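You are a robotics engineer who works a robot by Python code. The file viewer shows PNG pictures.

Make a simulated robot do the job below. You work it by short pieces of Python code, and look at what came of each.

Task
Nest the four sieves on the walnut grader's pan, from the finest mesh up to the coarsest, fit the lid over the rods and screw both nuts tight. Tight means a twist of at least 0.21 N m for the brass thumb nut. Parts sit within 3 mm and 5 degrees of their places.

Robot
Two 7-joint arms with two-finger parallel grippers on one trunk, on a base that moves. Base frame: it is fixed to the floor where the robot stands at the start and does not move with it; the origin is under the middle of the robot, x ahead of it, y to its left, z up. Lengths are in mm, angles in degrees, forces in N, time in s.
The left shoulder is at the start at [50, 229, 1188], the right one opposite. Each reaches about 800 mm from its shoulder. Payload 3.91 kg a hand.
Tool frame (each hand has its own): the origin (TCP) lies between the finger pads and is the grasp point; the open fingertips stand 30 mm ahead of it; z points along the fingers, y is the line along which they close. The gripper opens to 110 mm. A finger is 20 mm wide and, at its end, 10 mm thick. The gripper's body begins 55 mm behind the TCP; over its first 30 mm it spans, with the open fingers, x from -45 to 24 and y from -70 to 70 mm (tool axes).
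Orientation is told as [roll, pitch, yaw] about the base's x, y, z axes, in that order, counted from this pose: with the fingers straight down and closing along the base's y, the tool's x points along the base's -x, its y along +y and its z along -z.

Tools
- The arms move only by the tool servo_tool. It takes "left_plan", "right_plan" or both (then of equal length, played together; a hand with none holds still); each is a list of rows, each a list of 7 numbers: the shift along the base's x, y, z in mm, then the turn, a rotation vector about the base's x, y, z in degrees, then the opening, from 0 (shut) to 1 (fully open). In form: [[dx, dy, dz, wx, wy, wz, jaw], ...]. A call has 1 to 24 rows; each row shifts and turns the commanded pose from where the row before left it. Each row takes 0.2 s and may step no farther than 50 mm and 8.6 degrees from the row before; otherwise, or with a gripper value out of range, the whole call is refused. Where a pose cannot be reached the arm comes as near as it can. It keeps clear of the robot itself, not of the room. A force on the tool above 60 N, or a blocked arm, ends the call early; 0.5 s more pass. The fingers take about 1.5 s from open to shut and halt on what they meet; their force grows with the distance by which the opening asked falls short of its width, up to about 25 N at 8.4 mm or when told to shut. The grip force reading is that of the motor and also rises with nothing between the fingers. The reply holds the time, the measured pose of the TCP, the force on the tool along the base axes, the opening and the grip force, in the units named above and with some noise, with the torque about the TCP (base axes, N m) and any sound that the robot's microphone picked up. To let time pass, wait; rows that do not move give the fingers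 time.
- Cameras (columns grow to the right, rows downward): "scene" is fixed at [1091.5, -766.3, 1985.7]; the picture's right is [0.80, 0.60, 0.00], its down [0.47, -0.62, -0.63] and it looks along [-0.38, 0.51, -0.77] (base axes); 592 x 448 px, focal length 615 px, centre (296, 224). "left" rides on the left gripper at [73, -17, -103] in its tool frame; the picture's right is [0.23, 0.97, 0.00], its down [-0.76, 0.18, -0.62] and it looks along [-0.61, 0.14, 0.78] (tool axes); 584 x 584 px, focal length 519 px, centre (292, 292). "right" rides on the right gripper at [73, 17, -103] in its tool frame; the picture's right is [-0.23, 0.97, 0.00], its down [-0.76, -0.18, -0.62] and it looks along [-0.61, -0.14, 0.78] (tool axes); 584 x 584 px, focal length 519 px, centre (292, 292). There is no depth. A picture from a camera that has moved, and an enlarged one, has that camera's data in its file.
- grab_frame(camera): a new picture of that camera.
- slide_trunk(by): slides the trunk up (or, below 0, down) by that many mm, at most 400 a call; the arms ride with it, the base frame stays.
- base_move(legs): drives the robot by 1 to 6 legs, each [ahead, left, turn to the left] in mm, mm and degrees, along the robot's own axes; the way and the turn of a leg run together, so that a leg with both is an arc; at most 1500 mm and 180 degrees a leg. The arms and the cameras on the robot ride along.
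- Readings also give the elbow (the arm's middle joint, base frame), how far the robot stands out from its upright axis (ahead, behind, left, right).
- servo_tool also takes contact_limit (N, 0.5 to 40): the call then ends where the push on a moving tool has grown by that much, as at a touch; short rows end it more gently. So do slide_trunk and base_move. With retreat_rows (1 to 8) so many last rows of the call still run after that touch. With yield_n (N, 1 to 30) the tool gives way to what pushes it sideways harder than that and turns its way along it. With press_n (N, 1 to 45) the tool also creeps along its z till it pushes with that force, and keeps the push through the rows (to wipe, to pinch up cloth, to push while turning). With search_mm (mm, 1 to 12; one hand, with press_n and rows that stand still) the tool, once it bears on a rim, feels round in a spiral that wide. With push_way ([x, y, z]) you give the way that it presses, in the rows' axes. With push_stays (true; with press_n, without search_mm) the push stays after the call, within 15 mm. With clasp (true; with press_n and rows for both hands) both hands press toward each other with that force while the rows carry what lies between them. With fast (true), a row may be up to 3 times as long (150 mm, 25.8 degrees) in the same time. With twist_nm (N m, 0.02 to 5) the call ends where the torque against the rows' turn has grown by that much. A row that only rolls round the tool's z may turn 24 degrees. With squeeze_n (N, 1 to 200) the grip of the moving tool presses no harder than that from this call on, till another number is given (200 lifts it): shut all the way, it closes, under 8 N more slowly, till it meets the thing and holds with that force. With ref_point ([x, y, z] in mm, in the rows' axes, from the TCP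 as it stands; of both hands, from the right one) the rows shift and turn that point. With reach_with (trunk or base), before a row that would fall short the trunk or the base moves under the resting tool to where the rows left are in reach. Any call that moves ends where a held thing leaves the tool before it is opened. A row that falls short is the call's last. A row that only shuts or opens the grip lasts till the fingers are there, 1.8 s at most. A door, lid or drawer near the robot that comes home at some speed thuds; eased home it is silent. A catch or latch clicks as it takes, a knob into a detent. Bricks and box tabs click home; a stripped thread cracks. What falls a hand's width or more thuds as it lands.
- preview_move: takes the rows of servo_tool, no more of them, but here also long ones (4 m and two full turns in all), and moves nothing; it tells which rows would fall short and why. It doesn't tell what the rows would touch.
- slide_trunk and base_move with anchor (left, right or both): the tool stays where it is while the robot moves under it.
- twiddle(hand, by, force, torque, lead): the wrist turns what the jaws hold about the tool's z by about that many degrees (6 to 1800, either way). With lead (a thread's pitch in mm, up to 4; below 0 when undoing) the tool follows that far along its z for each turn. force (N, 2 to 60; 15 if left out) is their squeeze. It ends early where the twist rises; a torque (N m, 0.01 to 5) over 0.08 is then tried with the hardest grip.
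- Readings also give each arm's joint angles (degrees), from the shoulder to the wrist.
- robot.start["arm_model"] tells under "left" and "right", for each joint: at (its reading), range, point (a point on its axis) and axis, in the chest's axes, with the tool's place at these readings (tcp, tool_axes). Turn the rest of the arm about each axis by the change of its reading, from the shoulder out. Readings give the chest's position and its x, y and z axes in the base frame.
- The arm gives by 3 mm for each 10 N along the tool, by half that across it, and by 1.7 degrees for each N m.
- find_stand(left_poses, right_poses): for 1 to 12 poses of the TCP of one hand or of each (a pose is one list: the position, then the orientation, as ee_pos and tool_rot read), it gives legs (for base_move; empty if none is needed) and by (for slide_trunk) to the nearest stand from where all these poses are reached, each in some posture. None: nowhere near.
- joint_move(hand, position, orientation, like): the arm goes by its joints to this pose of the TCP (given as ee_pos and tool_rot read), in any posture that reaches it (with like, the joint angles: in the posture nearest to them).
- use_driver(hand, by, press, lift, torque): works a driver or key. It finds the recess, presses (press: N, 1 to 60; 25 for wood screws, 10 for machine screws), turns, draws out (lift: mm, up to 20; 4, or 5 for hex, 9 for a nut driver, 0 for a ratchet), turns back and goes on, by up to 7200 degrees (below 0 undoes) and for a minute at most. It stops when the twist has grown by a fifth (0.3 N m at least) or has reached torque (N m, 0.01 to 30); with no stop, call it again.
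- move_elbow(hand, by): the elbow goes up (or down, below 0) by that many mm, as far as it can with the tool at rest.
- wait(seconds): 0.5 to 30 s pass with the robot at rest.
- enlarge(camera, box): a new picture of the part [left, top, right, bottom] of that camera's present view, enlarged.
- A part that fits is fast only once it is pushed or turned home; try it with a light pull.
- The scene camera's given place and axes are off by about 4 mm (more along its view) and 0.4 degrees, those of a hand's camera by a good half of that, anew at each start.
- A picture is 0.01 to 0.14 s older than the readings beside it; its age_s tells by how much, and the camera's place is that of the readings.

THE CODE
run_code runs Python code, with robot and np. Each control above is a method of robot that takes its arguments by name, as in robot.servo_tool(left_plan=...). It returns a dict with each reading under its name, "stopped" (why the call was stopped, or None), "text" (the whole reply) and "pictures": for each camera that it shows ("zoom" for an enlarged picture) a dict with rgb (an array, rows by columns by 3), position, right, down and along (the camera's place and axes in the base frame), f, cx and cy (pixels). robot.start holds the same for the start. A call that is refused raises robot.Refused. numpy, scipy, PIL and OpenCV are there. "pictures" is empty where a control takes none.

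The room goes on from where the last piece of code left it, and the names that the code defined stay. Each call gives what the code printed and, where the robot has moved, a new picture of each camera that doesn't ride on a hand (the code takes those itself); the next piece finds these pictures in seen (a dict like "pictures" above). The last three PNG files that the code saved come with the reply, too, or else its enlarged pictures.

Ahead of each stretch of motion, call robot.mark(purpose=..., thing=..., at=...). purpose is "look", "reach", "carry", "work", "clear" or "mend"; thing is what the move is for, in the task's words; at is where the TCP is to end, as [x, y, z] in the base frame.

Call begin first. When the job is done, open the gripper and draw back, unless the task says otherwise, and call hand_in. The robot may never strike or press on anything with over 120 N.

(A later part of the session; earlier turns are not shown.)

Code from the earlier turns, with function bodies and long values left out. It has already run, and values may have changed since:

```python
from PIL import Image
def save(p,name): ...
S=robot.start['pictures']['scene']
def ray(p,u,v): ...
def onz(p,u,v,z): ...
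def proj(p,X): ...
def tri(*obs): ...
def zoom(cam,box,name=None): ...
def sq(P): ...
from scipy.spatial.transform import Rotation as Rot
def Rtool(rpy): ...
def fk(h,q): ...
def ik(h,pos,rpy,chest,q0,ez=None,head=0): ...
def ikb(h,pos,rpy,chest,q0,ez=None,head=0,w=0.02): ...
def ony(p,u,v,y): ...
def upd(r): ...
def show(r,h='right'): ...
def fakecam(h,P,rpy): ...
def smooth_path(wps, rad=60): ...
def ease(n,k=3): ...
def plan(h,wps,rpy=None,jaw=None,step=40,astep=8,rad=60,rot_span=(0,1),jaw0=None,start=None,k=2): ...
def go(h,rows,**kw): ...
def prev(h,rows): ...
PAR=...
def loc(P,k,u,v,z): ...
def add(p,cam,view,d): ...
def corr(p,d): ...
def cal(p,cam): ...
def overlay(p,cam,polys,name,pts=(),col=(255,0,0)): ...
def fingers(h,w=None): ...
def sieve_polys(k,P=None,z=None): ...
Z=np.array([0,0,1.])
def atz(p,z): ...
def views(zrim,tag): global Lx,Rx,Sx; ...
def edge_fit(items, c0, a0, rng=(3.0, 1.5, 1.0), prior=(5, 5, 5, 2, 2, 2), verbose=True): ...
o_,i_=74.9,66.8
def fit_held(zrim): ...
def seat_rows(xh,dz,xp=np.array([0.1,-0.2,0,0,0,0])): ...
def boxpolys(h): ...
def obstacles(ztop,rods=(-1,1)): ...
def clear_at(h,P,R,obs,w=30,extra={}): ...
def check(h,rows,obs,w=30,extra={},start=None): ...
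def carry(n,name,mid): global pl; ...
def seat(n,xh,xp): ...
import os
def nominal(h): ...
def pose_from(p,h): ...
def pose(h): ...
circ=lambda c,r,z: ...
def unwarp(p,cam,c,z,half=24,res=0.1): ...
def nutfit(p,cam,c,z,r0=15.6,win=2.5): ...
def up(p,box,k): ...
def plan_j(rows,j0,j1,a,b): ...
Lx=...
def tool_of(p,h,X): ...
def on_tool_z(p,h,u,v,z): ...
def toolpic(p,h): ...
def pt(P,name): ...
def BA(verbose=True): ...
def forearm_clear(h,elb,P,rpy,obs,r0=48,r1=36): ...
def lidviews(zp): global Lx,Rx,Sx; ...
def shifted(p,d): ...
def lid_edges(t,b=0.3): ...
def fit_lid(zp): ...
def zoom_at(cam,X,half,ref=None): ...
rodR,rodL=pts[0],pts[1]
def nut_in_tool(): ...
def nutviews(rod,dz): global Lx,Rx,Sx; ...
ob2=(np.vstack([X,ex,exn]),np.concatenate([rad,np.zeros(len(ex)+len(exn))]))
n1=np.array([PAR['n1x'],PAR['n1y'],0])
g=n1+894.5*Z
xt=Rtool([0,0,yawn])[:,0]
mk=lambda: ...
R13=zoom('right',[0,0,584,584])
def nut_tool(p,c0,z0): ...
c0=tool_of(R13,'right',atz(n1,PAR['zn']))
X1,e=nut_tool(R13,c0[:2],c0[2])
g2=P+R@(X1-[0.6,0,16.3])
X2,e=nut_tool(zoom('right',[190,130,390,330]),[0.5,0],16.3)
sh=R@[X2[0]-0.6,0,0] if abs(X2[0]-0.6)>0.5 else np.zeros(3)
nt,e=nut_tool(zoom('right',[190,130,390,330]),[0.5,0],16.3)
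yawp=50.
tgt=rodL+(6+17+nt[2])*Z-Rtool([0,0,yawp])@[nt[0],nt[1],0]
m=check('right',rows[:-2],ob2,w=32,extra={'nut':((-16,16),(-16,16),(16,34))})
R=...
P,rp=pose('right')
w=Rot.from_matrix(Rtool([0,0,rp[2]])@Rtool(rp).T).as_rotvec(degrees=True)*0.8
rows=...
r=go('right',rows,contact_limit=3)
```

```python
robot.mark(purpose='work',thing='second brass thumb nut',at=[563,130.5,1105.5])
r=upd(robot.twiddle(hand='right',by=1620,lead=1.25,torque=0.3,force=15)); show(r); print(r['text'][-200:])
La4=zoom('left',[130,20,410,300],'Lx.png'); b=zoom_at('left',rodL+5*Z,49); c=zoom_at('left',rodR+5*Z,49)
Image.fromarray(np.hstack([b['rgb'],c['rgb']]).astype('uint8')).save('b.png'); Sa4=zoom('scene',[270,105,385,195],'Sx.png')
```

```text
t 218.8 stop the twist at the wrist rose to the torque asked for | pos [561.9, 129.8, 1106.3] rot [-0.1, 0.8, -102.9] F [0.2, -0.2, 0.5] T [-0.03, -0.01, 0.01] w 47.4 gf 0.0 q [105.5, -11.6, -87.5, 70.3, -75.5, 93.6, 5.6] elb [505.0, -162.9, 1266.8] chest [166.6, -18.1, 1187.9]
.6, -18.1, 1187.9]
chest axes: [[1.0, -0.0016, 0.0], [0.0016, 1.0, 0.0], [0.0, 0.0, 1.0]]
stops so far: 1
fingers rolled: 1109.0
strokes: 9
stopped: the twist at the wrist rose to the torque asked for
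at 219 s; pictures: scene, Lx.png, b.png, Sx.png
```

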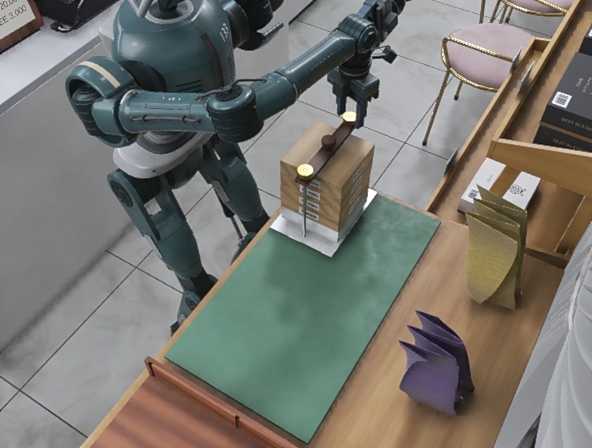

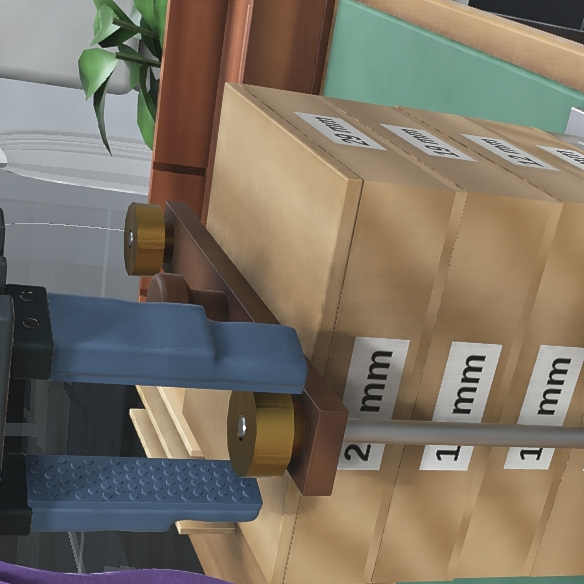

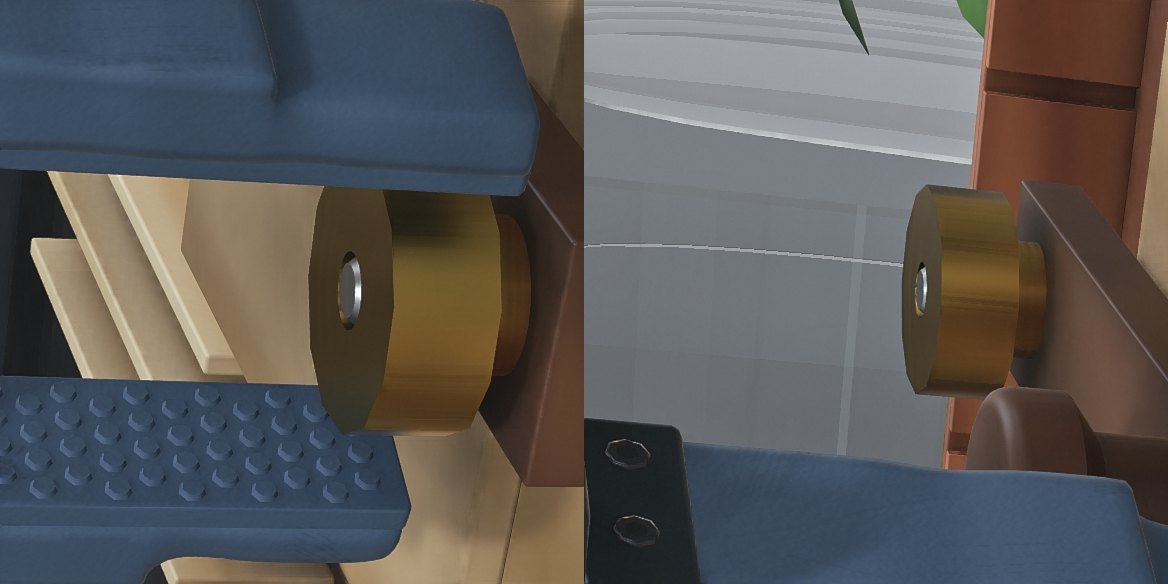

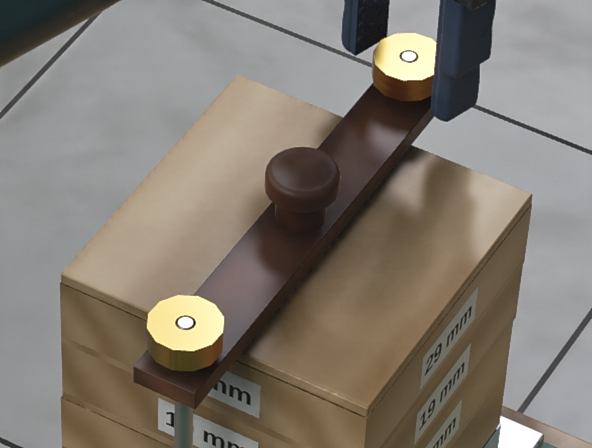

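```python
XL,e=nut_tool(zoom('right',[190,130,390,330]),[0.5,0],17); print('L in tool',XL,e)
def nut_angles():
    out=[]
    for rod in (rodR,rodL):
        p=zoom_at('scene',rod,49); out.append(nutfit(p,'scene',rod,PAR['zr']-0.7))
    return out
print(nut_angles())
P,rp=pose('right'); yw=rp[2]+10
tgt=atz(rodR,1104.8)-Rtool([0,0,yw])@[0.6,0,0]
robot.mark(purpose='reach',thing='brass thumb nut',at=tgt.tolist())
rows=plan('right',[atz(P,1150),atz(tgt,1150),tgt],rpy=[0,0,yw],jaw=0.44,step=27,rad=22)
r=go('right',rows); assert not r['stopped']
Rz=zoom('right',[190,130,390,330],'Rz.png'); XR,e=nut_tool(Rz,[0.5,0],17); print('R in tool',XR,e)
```

```text
L in tool [-0.07  0.21 16.92] 0.04
[(array([-0.37,  0.46, 15.64, 33.2 ]), np.float64(0.032)), (array([-0.04,  0.43, 15.67,  9.93]), np.float64(0.094))]
t 221.7 stop None | pos [581.0, -61.3, 1106.5] rot [0.0, -0.1, -92.9] F [-0.1, -0.2, 0.7] T [-0.01, -0.04, 0.0] w 47.4 gf 0.2 q [102.3, 22.6, -84.9, 100.0, -77.0, 97.6, -8.5] elb [505.9, -351.4, 1254.8] chest [166.7, -18.0, 1187.9]
R in tool [ 0.7   1.78 16.92] 0.016
at 222 s; pictures: scene, Rz.png
```

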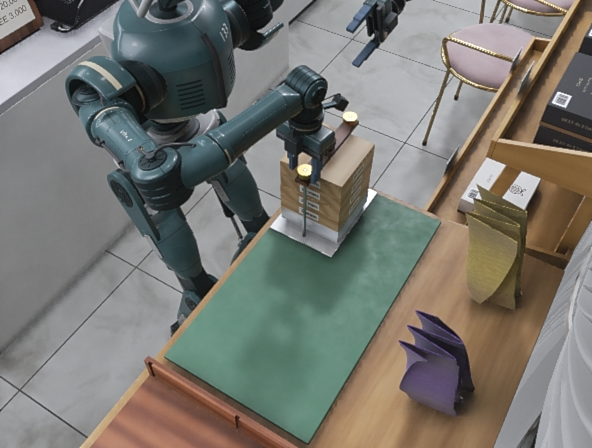

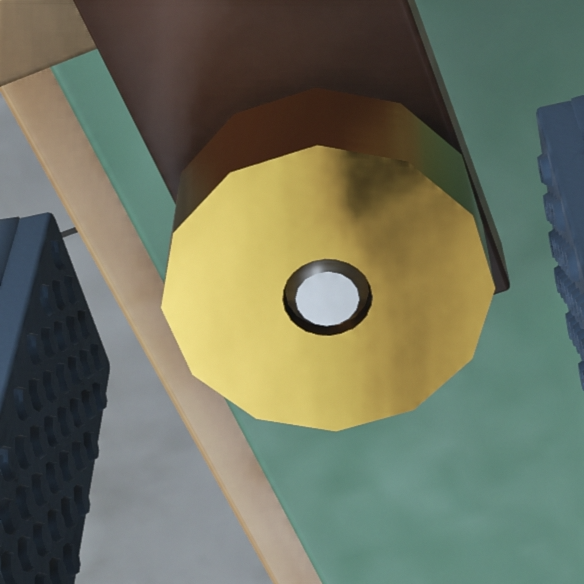

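```python
P,rp=pose('right'); sh=Rtool(rp)@(XR-[0.4,0.1,16.5])
r=go('right',[[float(sh[0]),float(sh[1]),float(sh[2]),0,0,0,0.38]])
robot.mark(purpose='work',thing='brass thumb nut',at=(P+sh).tolist())
r=upd(robot.twiddle(hand='right',by=360,lead=1.25,torque=0.3,force=15)); show(r); print(r['text'][-200:])
print(nut_angles())
La5=zoom('left',[130,20,410,300],'Lx.png'); b=zoom_at('left',rodL+5*Z,49); c=zoom_at('left',rodR+5*Z,49)
Image.fromarray(np.hstack([b['rgb'],c['rgb']]).astype('uint8')).save('b.png'); Sa5=zoom('scene',[270,105,385,195],'Sx.png')
```

```text
t 222.4 stop None | pos [583.2, -60.7, 1105.3] rot [0.0, -0.1, -92.9] F [-0.5, 0.8, 0.1] T [0.01, -0.02, 0.03] w 42.5 gf 0.1 q [102.3, 22.6, -84.9, 99.6, -77.1, 97.7, -8.9] elb [503.9, -346.4, 1252.3] chest [166.6, -18.1, 1187.9]
t 232.2 stop the twist at the wrist rose to the torque asked for | pos [581.7, -60.9, 1105.6] rot [0.0, 0.1, -95.9] F [-0.5, 0.5, 0.0] T [0.0, 0.01, -0.02] w 48.6 gf 0.0 q [101.1, 22.5, -83.4, 99.8, -78.0, 98.7, -5.5] elb [505.3, -345.8, 1245.1] chest [166.6, -18.0, 1187.9]
66.6, -18.0, 1187.9]
chest axes: [[1.0, -0.0016, 0.0], [0.0016, 1.0, 0.0], [0.0, 0.0, 1.0]]
stops so far: 1
fingers rolled: 58.0
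strokes: 2
stopped: the twist at the wrist rose to the torque asked for
[(array([-0.34,  0.43, 15.64, 18.25]), np.float64(0.045)), (array([-0.04,  0.44, 15.66, 10.59]), np.float64(0.059))]
at 232 s; pictures: scene, Lx.png, b.png, Sx.png
```

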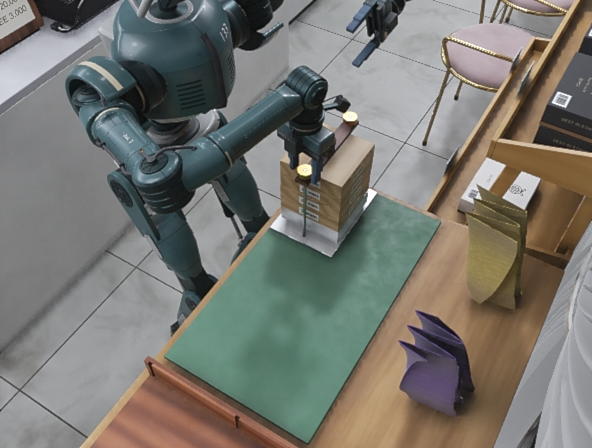

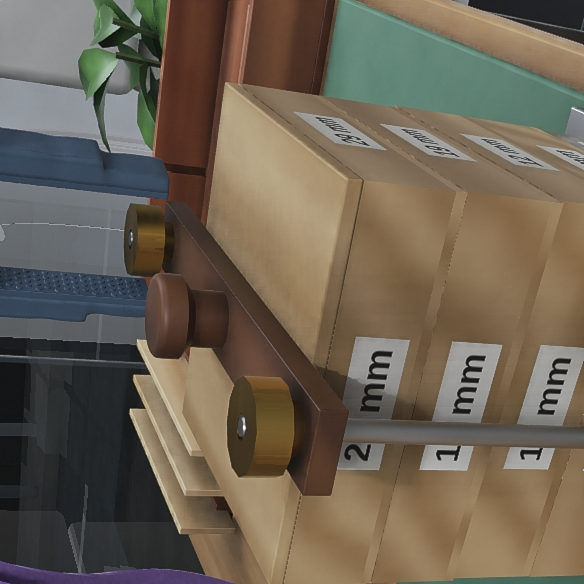

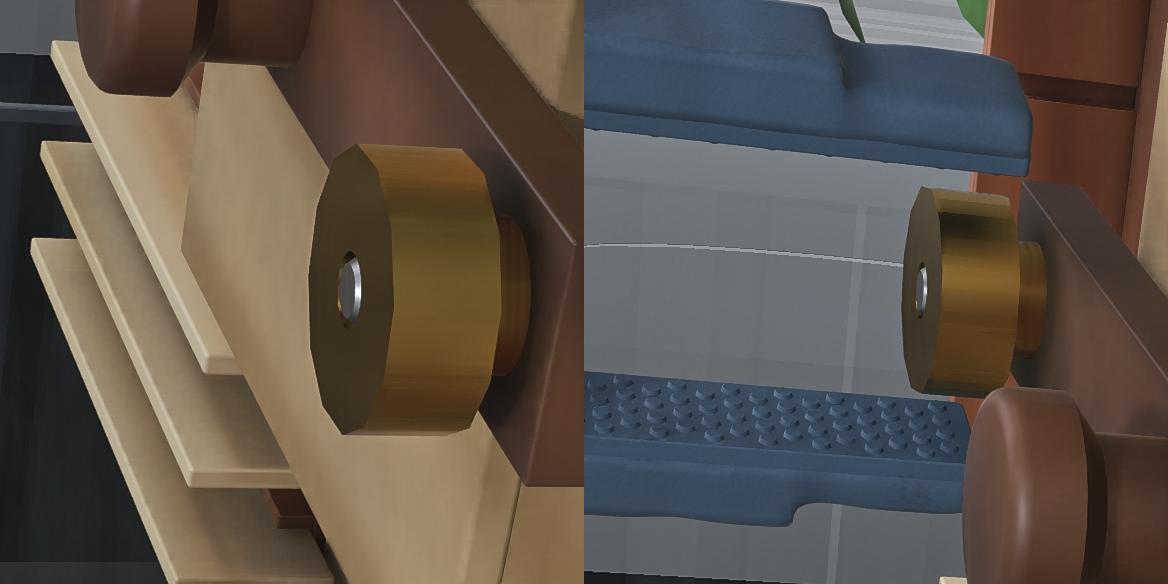

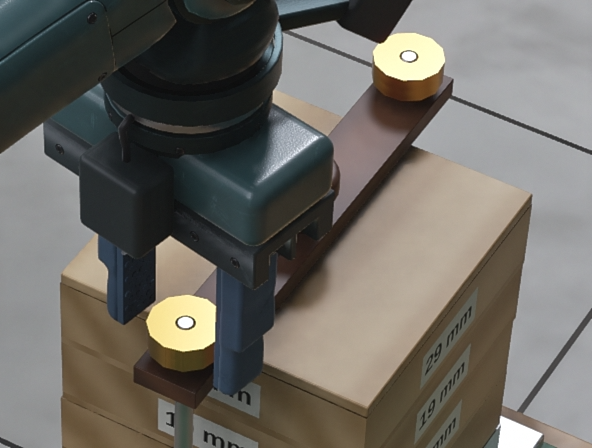

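```python
robot.mark(purpose='work',thing='brass thumb nut',at=pose('right')[0].tolist())
r=go('right',[[0,0,0,0,0,0,0.0]],squeeze_n=200); a0=nut_angles()[0]
r=go('right',[[0,0,0,0,0,-0.12,0.0]]*24,twist_nm=0.24)
print(a0,nut_angles()); print(r['text'][-250:])
```

```text
t 233.0 stop None | pos [581.7, -60.9, 1105.6] rot [0.0, 0.1, -95.8] F [-0.5, -0.7, -0.2] T [0.01, -0.02, 0.03] w 29.2 gf 25.4 q [101.1, 22.5, -83.4, 99.8, -78.0, 98.7, -5.6] elb [504.4, -347.5, 1246.4] chest [166.6, -18.1, 1187.9]
t 237.4 stop stopped in row 10 (right hand): the torque grew by the amount asked; the commanded pose is now the measured one | pos [581.7, -60.9, 1105.6] rot [0.0, 0.1, -96.7] F [-0.5, -0.2, -0.8] T [0.06, 0.07, -0.01] w 29.1 gf 25.0 q [101.1, 22.5, -83.5, 99.7, -77.9, 98.7, -4.8] elb [506.0, -349.9, 1244.3] chest [166.6, -18.0, 1187.9]
(array([-0.26,  0.44, 15.62, 18.  ]), np.float64(0.429)) [(array([-0.19,  0.48, 15.62, 16.84]), np.float64(0.537)), (array([-0.03,  0.44, 15.66, 10.56]), np.float64(0.06))]
88.0, 386.0]
chest position: [166.6, -18.0, 1187.9]
chest axes: [[1.0, -0.0015, 0.0], [0.0015, 1.0, 0.0], [0.0, 0.0, 1.0]]
stops so far: 1
stopped in row 10 (right hand): the torque grew by the amount asked; the commanded pose is now the measured one
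at 237 s; pictures: scene, 410_zoom.png, 413_zoom.png, 415_zoom.png
```

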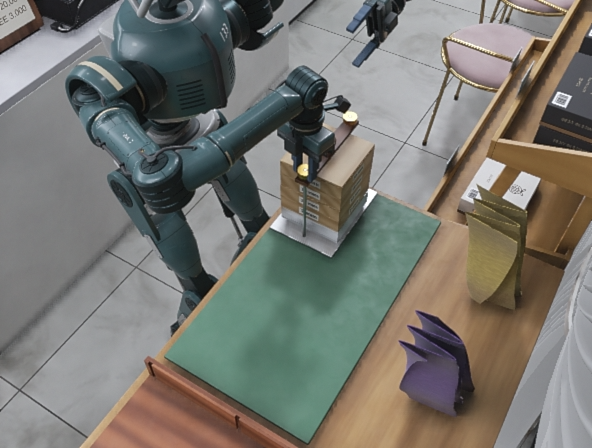

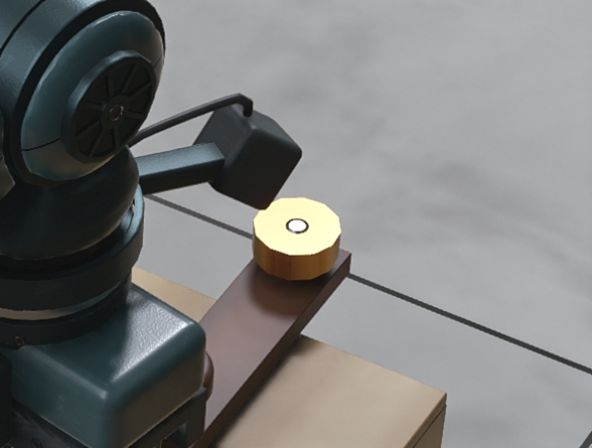

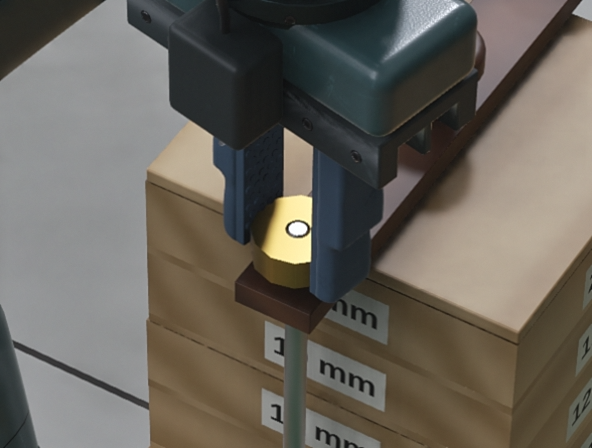

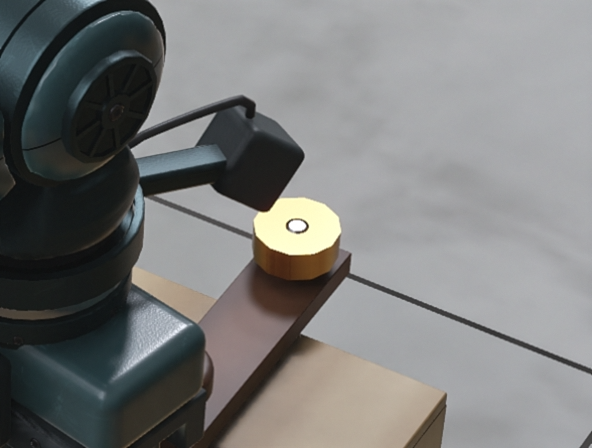

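```python
def nut_ang_hand():
    p=zoom('right',[190,130,390,330]); return nutfit(p,'right',rodR,PAR['zr']-0.5,win=3)[0][3]%30, pose_from(p,'right')[1][2]
print(nut_ang_hand())
r=go('right',[[0,0,0,0,0,-0.25,0.0]]*24,twist_nm=0.30)
print(nut_ang_hand()); save(zoom('right',[190,130,390,330]),'Rz.png')
```

```text
(np.float64(17.31), np.float64(-96.55029535416496))
t 238.8 stop stopped in row 5 (right hand): the torque grew by the amount asked; the commanded pose is now the measured one | pos [581.7, -60.8, 1105.6] rot [0.0, 0.1, -96.8] F [0.0, 0.5, -0.5] T [0.01, 0.02, 0.01] w 29.1 gf 24.8 q [101.1, 22.5, -83.4, 99.7, -77.9, 98.7, -4.5] elb [506.0, -349.9, 1244.3] chest [166.6, -18.0, 1187.9]
(np.float64(17.1), np.float64(-96.80513247487515))
at 239 s; pictures: scene, Rz.png
```

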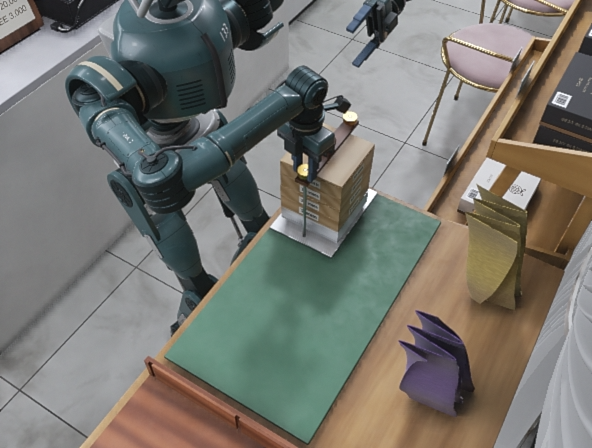

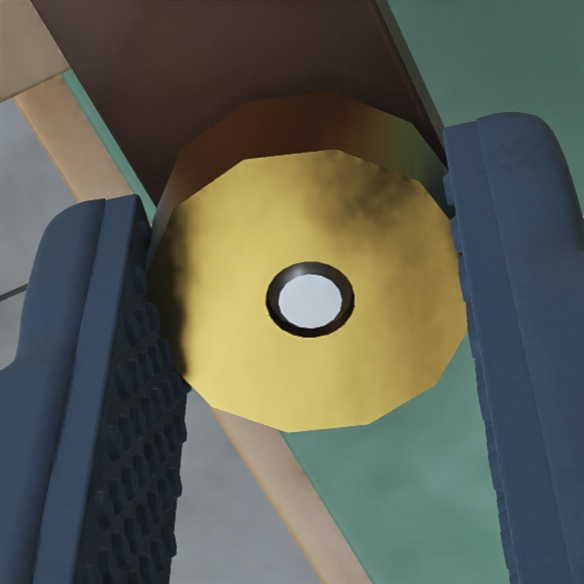

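```python
P,rp=pose('right')
robot.mark(purpose='clear',thing='brass thumb nut',at=atz(P,1150).tolist())
r=go('right',[[0,0,0,0,0,0,0.42]]); print(nut_ang_hand(),nut_angles())
yw=-79.5   # pads square to the far nut's flats
tgt=atz(rodL,1105)-Rtool([0,0,yw])@[0.4,0,0]
robot.mark(purpose='reach',thing='second brass thumb nut',at=tgt.tolist())
r=go('right',plan('right',[atz(P,1150),atz(tgt,1150),tgt],rpy=[0,0,yw],jaw=0.42,step=27,rad=22)); assert not r['stopped']
Rz=zoom('right',[190,130,390,330],'Rz.png'); XL,e=nut_tool(Rz,[0.5,0],17); print('L in tool',XL,e); print(nut_angles())
```

```text
t 239.3 stop None | pos [581.7, -60.8, 1105.7] rot [0.0, 0.1, -96.8] F [0.0, -0.1, 0.0] T [0.01, 0.01, 0.01] w 46.3 gf 0.1 q [101.1, 22.5, -83.5, 99.7, -77.9, 98.7, -4.5] elb [506.0, -349.9, 1244.3] chest [166.6, -18.1, 1187.9]
(np.float64(17.09), np.float64(-96.8179880815276)) [(array([-0.36,  0.43, 15.64, 16.99]), np.float64(0.054)), (array([-0.02,  0.44, 15.66, 10.45]), np.float64(0.054))]
t 242.2 stop None | pos [562.3, 129.8, 1103.9] rot [0.1, 0.3, -79.3] F [0.1, 0.5, -0.1] T [0.02, 0.02, -0.01] w 46.3 gf 0.0 q [104.6, -11.7, -86.8, 70.5, -76.6, 94.7, -17.7] elb [506.8, -163.2, 1262.4] chest [167.3, -17.1, 1188.0]
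L in tool [ 0.7   1.22 15.03] 0.022
[(array([-0.34,  0.44, 15.64, 17.15]), np.float64(0.036)), (array([-0.02,  0.45, 15.66, 10.41]), np.float64(0.047))]
at 242 s; pictures: scene, Rz.png
```

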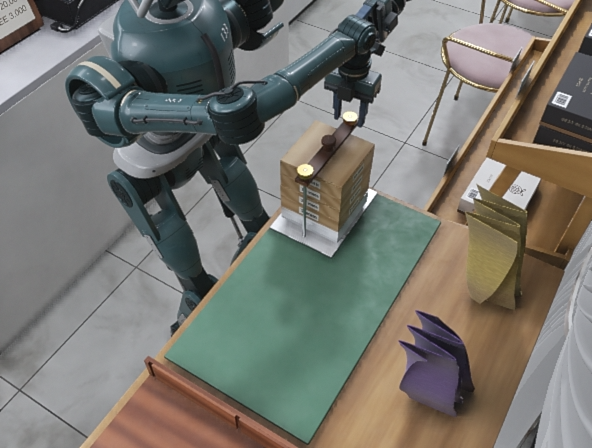

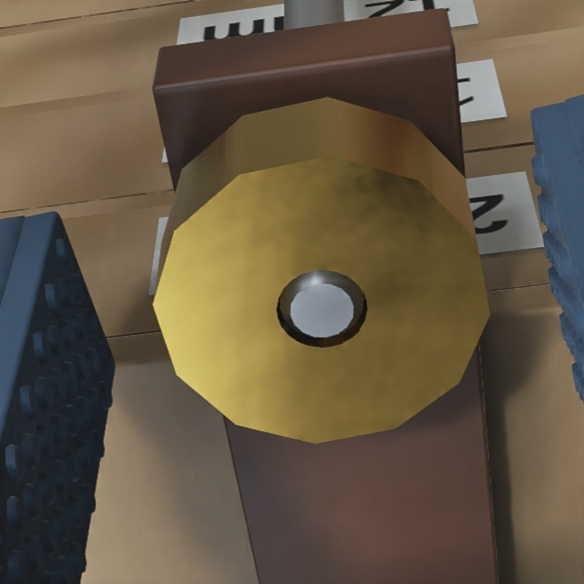

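```python
P,rp=pose('right'); sh=Rtool(rp)@(XL-[0.4,0.1,16.3])
robot.mark(purpose='work',thing='second brass thumb nut',at=(P+sh).tolist())
def angL():
    p=zoom('right',[190,130,390,330]); return nutfit(p,'right',rodL,PAR['zr']-0.5,win=3)[0][3]%30, pose_from(p,'right')[1][2]
print(angL())
r=go('right',[[float(sh[0]),float(sh[1]),float(sh[2]),0,0,0,0.38],[0,0,0,0,0,0,0.0]]); print(angL())
r=go('right',[[0,0,0,0,0,-0.25,0.0]]*24,twist_nm=0.30); print(angL()); print(r['text'][-220:])
save(zoom('right',[190,130,390,330]),'Rz.png')
```

```text
(np.float64(10.52), np.float64(-79.30874147586196))
t 242.9 stop None | pos [563.6, 129.5, 1105.5] rot [0.1, 0.3, -79.3] F [1.6, -0.1, 0.3] T [0.0, 0.06, 0.01] w 31.4 gf 25.2 q [104.7, -11.8, -86.7, 70.1, -76.6, 94.8, -17.8] elb [505.5, -163.8, 1260.8] chest [167.5, -17.1, 1188.0]
(np.float64(10.39), np.float64(-79.38276025416744))
t 249.7 stop None | pos [563.8, 131.2, 1103.4] rot [0.1, 0.2, -84.9] F [3.7, 1.9, 0.4] T [0.04, 0.04, 0.14] w 31.1 gf 25.2 q [105.0, -12.0, -87.0, 69.9, -76.2, 94.6, -12.2] elb [506.0, -160.6, 1265.6] chest [167.6, -17.0, 1188.1]
(np.float64(10.12), np.float64(-84.913641193442))
bot x, y, heading: [168.8, -18.6, -0.3]
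stands out: [453.0, 295.0, 588.0, 295.0]
chest position: [167.6, -17.0, 1188.1]
chest axes: [[1.0, -0.0016, -0.0005], [0.0016, 1.0, -0.0002], [0.0005, 0.0002, 1.0]]
stops so far: 1
at 250 s; pictures: scene, Rz.png
```

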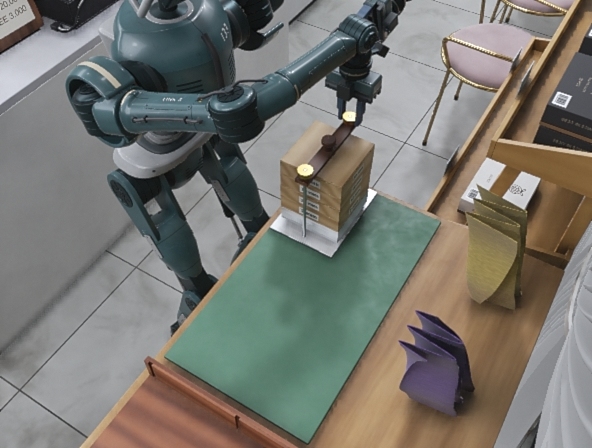

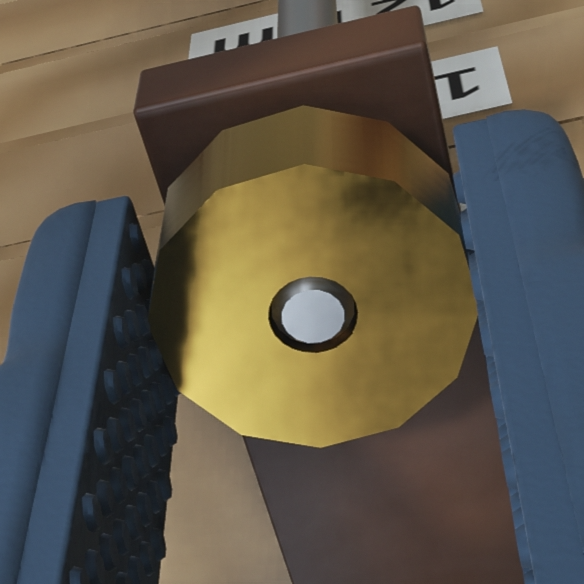

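```python
r0=upd(robot.wait(seconds=0.5)); show(r0); t0=r0['right_ft_torque'][2]
r=go('right',[[0.05,0.03,0.05,0,0,-0.55,0.0]]*14,twist_nm=float(np.clip(0.31-t0,0.2,0.3))); print(angL()); print(r['text'][-220:])
save(zoom('right',[190,130,390,330]),'Rz.png')
```

```text
t 250.2 stop None | pos [563.8, 131.2, 1103.4] rot [0.1, 0.2, -85.0] F [3.3, 0.1, 0.2] T [0.02, 0.09, 0.13] w 31.1 gf 25.1 q [105.0, -12.0, -87.0, 69.9, -76.2, 94.6, -12.2] elb [506.0, -160.6, 1265.6] chest [167.6, -17.0, 1188.0]
t 253.4 stop None | pos [563.9, 130.9, 1103.8] rot [0.0, 0.1, -93.0] F [1.1, 0.2, -3.3] T [0.01, -0.03, 0.03] w 30.3 gf 24.9 q [105.4, -12.0, -87.4, 69.8, -75.6, 94.5, -4.4] elb [505.3, -164.2, 1266.6] chest [167.7, -16.9, 1188.0]
(np.float64(9.96), np.float64(-92.97468704076927))
bot x, y, heading: [168.8, -18.6, -0.3]
stands out: [453.0, 295.0, 588.0, 295.0]
chest position: [167.7, -16.9, 1188.0]
chest axes: [[1.0, -0.0015, -0.0005], [0.0015, 1.0, -0.0003], [0.0005, 0.0003, 1.0]]
stops so far: 1
at 253 s; pictures: scene, Rz.png
```

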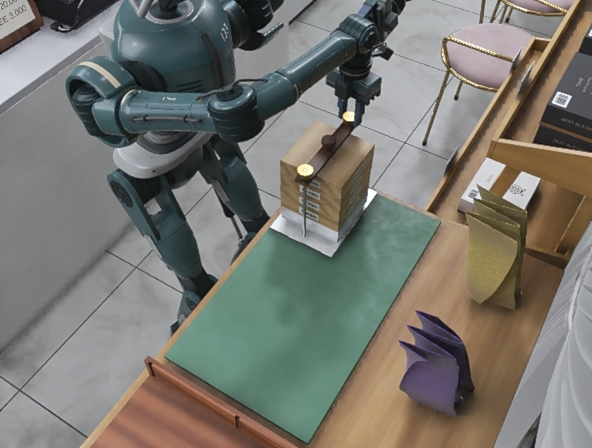

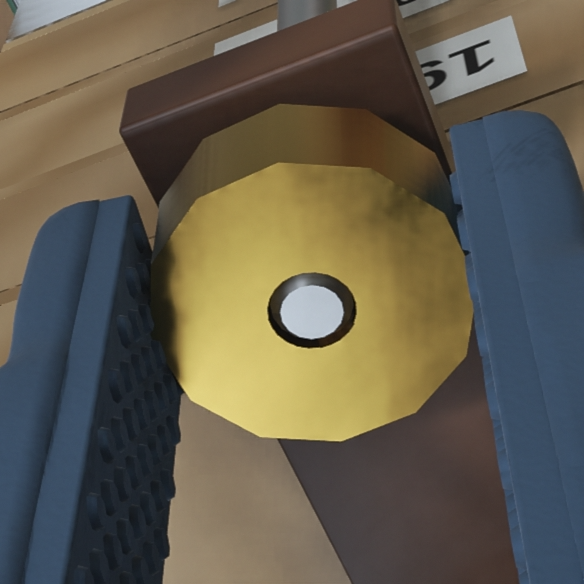

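```python
r=go('right',[[0,0,-0.15,0,0,-1.0,0.0]]*4+[[0,0,0,0,0,-0.27,0.0]]*20,twist_nm=0.28); print(angL()); print(r['text'][-220:])
save(zoom('right',[190,130,390,330]),'Rz.png')
```

```text
t 258.8 stop None | pos [564.1, 132.2, 1105.0] rot [-0.2, 0.0, -102.0] F [-0.2, -0.2, -2.9] T [0.03, 0.1, 0.2] w 28.9 gf 24.6 q [105.7, -12.0, -87.9, 69.5, -74.9, 94.2, 4.4] elb [503.9, -160.6, 1267.6] chest [167.4, -17.1, 1188.0]
(np.float64(9.88), np.float64(-102.05986490819434))
bot x, y, heading: [168.8, -18.7, -0.3]
stands out: [456.0, 295.0, 588.0, 295.0]
chest position: [167.4, -17.1, 1188.0]
chest axes: [[1.0, -0.0016, -0.0002], [0.0016, 1.0, -0.0001], [0.0002, 0.0001, 1.0]]
stops so far: 1
at 259 s; pictures: scene, Rz.png
```

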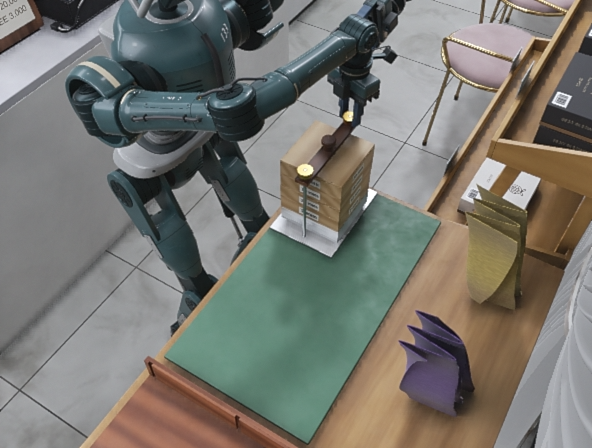

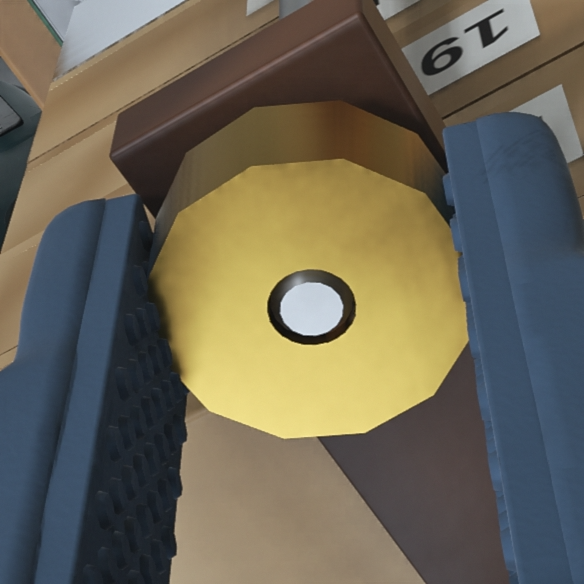

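```python
r=go('right',[[0,0,0,0,0,-0.14,0.0]]*24,twist_nm=0.12); print(angL()); print(r['text'][-220:])
save(zoom('right',[190,130,390,330]),'Rz.png')
```

```text
t 260.4 stop stopped in row 6 (right hand): the torque grew by the amount asked; the commanded pose is now the measured one | pos [564.1, 132.2, 1105.0] rot [-0.3, 0.1, -102.7] F [-1.2, -1.9, 0.6] T [0.03, 0.22, 0.12] w 28.9 gf 24.9 q [105.7, -12.1, -88.0, 69.4, -74.9, 94.2, 4.9] elb [503.9, -160.6, 1267.6] chest [167.2, -17.2, 1188.1]
(np.float64(9.76), np.float64(-102.61824402234134))
[167.2, -17.2, 1188.1]
chest axes: [[1.0, -0.0016, 0.0], [0.0016, 1.0, 0.0], [0.0, 0.0, 1.0]]
stops so far: 1
stopped in row 6 (right hand): the torque grew by the amount asked; the commanded pose is now the measured one
at 260 s; pictures: scene, Rz.png
```

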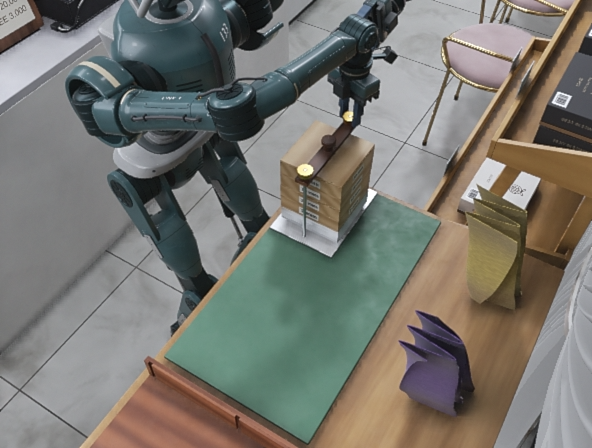

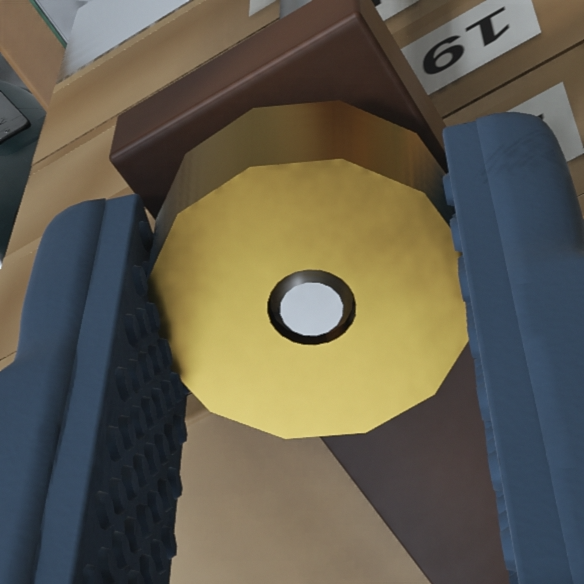

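```python
P,rp=pose('right'); Pe=np.array([470,-210,1210.])
robot.mark(purpose='clear',thing='second brass thumb nut',at=Pe.tolist())
rows=[[0,0,0,0,0,0,0.45]]+plan_j(plan('right',[atz(P,1190),Pe],rpy=[0,0,-80],jaw=0.45,step=38,rad=45,rot_span=(0.2,1)),0.45,1.0,0.25,0.8)
r=go('right',rows)
print(nut_angles())
Sf=zoom('scene',[250,100,410,265],'Sx.png'); Lf=zoom('left',[150,20,480,350],'Lx.png')
for n in range(5):
    z=PAR['pan_z']+36.08*n
    print(n,end=' '); edge_fit([(Sf,'scene',[((-o_,-o_,-2),(-o_,-o_,-34)),((o_,o_,-2),(o_,o_,-34)),((o_,-o_,-2),(o_,-o_,-34)),((-o_,-o_,0),(-20,-o_,0)),((25,-o_,0),(o_,-o_,0)),((o_,-o_,0),(o_,o_,0))])],loc(PAR,'pan',0,0,z),PAR['pan_a'],rng=(2,1.2,1),prior=(3,3,.05,.02,.02,.5))
Snow=robot.grab_frame(camera='scene')['pictures']['scene']
Image.fromarray(np.hstack([S['rgb'],Snow['rgb']]).astype('uint8')).save('cmp.png')
```

```text
t 264.5 stop None | pos [469.5, -211.1, 1209.3] rot [0.1, 0.1, -80.2] F [0.0, -0.3, -0.6] T [0.01, -0.01, -0.03] w 110.0 gf 0.0 q [120.9, 52.7, -79.3, 121.8, -53.9, 108.1, -23.1] elb [388.0, -480.6, 1293.9] chest [167.2, -17.1, 1187.6]
[(array([-0.38,  0.43, 15.64, 17.18]), np.float64(0.032)), (array([-0.07,  0.43, 15.67,  9.75]), np.float64(0.043))]
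0 fit du,dv,dz,ru,rv,rz [ 0.2  -0.54 -0.   -0.   -0.    0.  ] n [35] med res 0.05
1 fit du,dv,dz,ru,rv,rz [-0.54 -0.99  0.    0.   -0.    0.08] n [20] med res 0.09
2 fit du,dv,dz,ru,rv,rz [-1.84 -0.32 -0.    0.   -0.    0.61] n [27] med res 0.2
3 fit du,dv,dz,ru,rv,rz [-1.13  2.62  0.    0.    0.   -0.08] n [26] med res 0.11
4 fit du,dv,dz,ru,rv,rz [-2.1   4.43  0.    0.   -0.   -0.08] n [35] med res 0.04
at 264 s; pictures: scene, Sx.png, Lx.png, cmp.png
```

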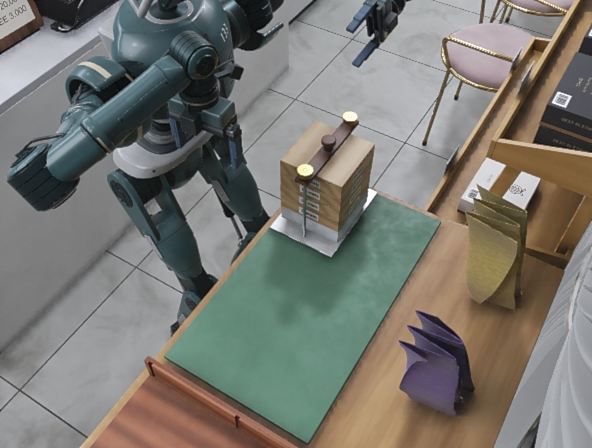

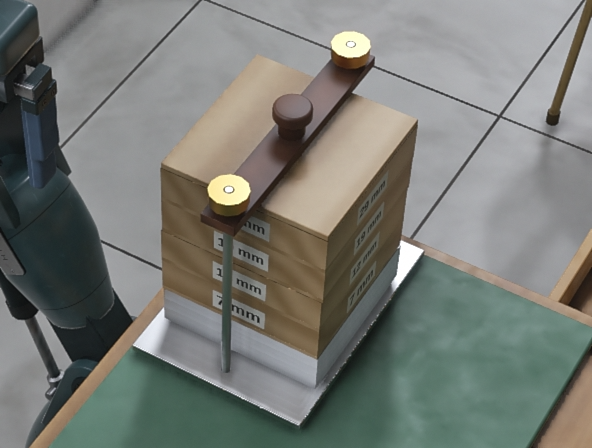

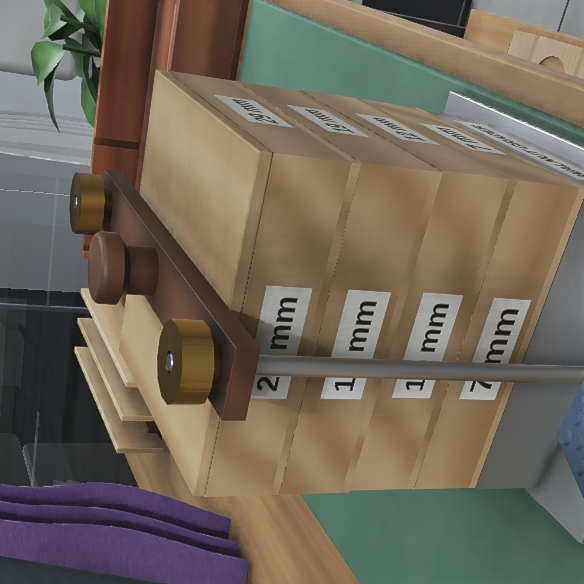

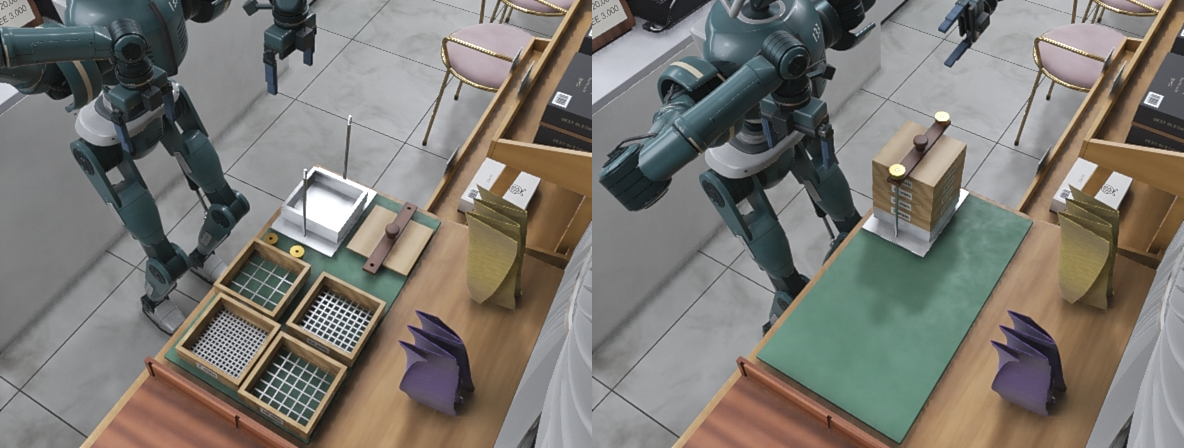

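```python
vv=lambda a,b:((a*o_,b*o_,-3),(a*o_,b*o_,-33))
Rf=zoom('right',[0,0,584,584])
for n in range(5):
    z=PAR['pan_z']+36.08*n
    print(n,end=' '); edge_fit([(Sf,'scene',[vv(-1,-1),vv(1,1),vv(1,-1)]),(Lf,'left',[vv(-1,-1),vv(1,1),vv(-1,1)])],loc(PAR,'pan',0,-0.5,z),PAR['pan_a'],rng=(2,1.2,1),prior=(3,3,.02,.02,.02,.3))
polys=[[loc(PAR,'pan',-75,-75,PAR['pan_z']+36.08*n),loc(PAR,'pan',75,-75,PAR['pan_z']+36.08*n)] for n in range(5)]+[[loc(PAR,'pan',a*75,b*75,z) for z in(870,1060)] for a,b in((-1,-1),(1,-1),(1,1))]
q=up(Sf,[140,40,440,400],3); overlay(q,'scene',polys,'a.png'); save(q,'b.png')
```

```text
0 fit du,dv,dz,ru,rv,rz [ 0.54 -0.81 -0.    0.   -0.    0.11] n [9, 5] med res 0.08
1 fit du,dv,dz,ru,rv,rz [ 0.25 -1.96  0.   -0.    0.    0.07] n [9, 6] med res 0.08
2 fit du,dv,dz,ru,rv,rz [ 0.49 -2.74  0.   -0.    0.    0.1 ] n [9, 4] med res 0.05
3 fit du,dv,dz,ru,rv,rz [-1.12  1.69  0.    0.   -0.    0.25] n [9, 9] med res 0.16
4 fit du,dv,dz,ru,rv,rz [-0.82  1.6   0.    0.   -0.    0.02] n [9, 7] med res 0.12
at 264 s; pictures: a.png, b.png
```

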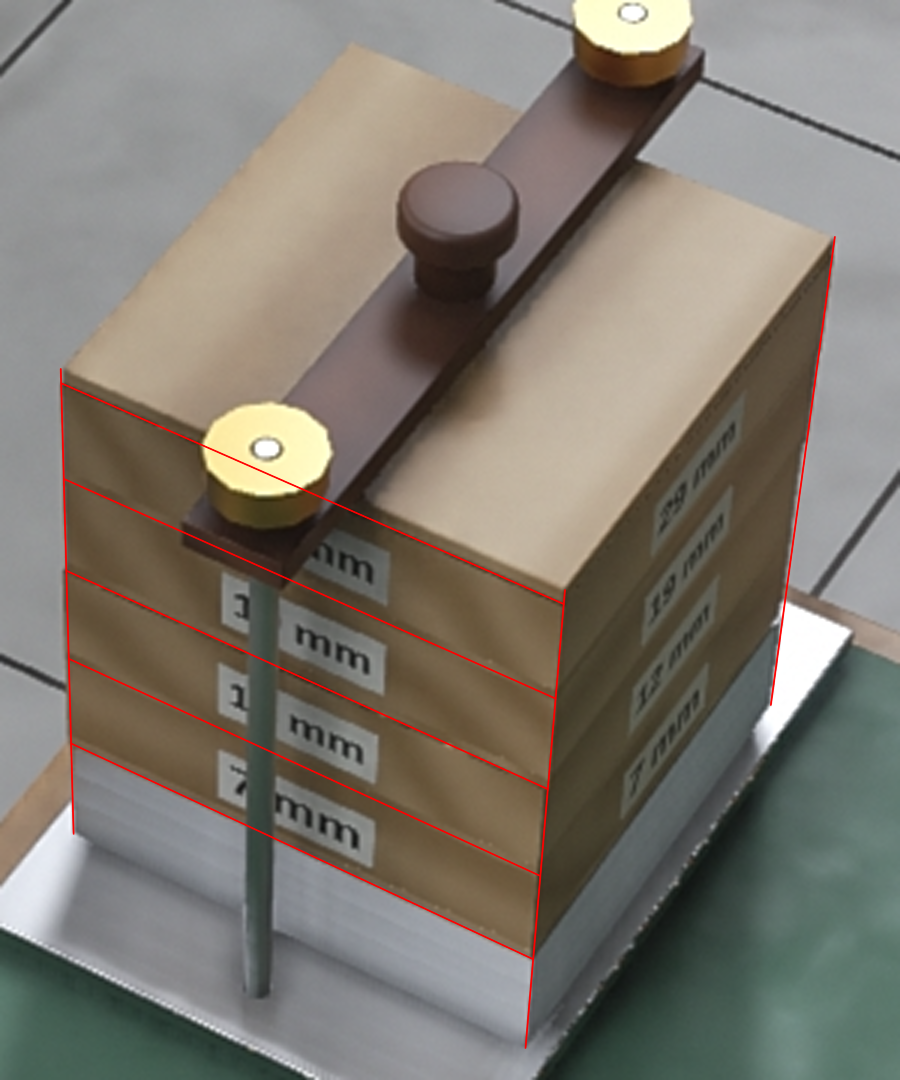

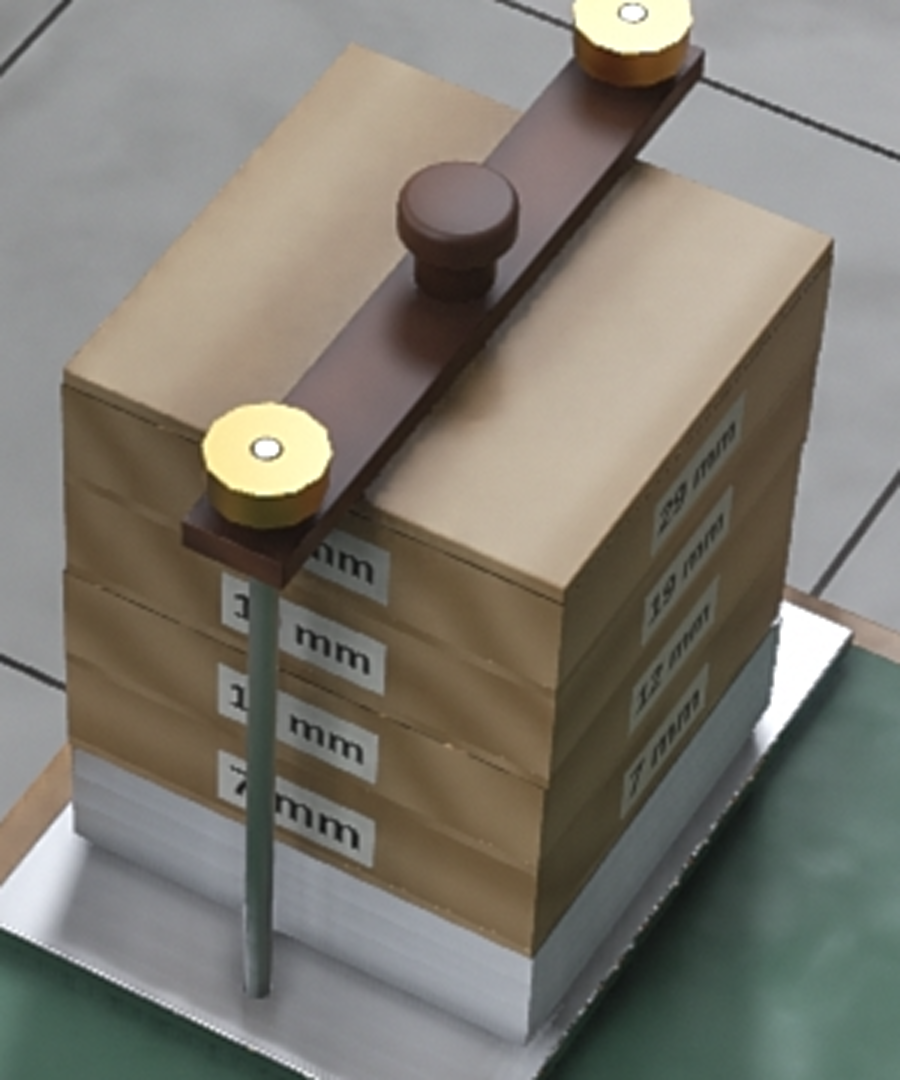

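Request:
hand_in()

```text
Handed in.
```

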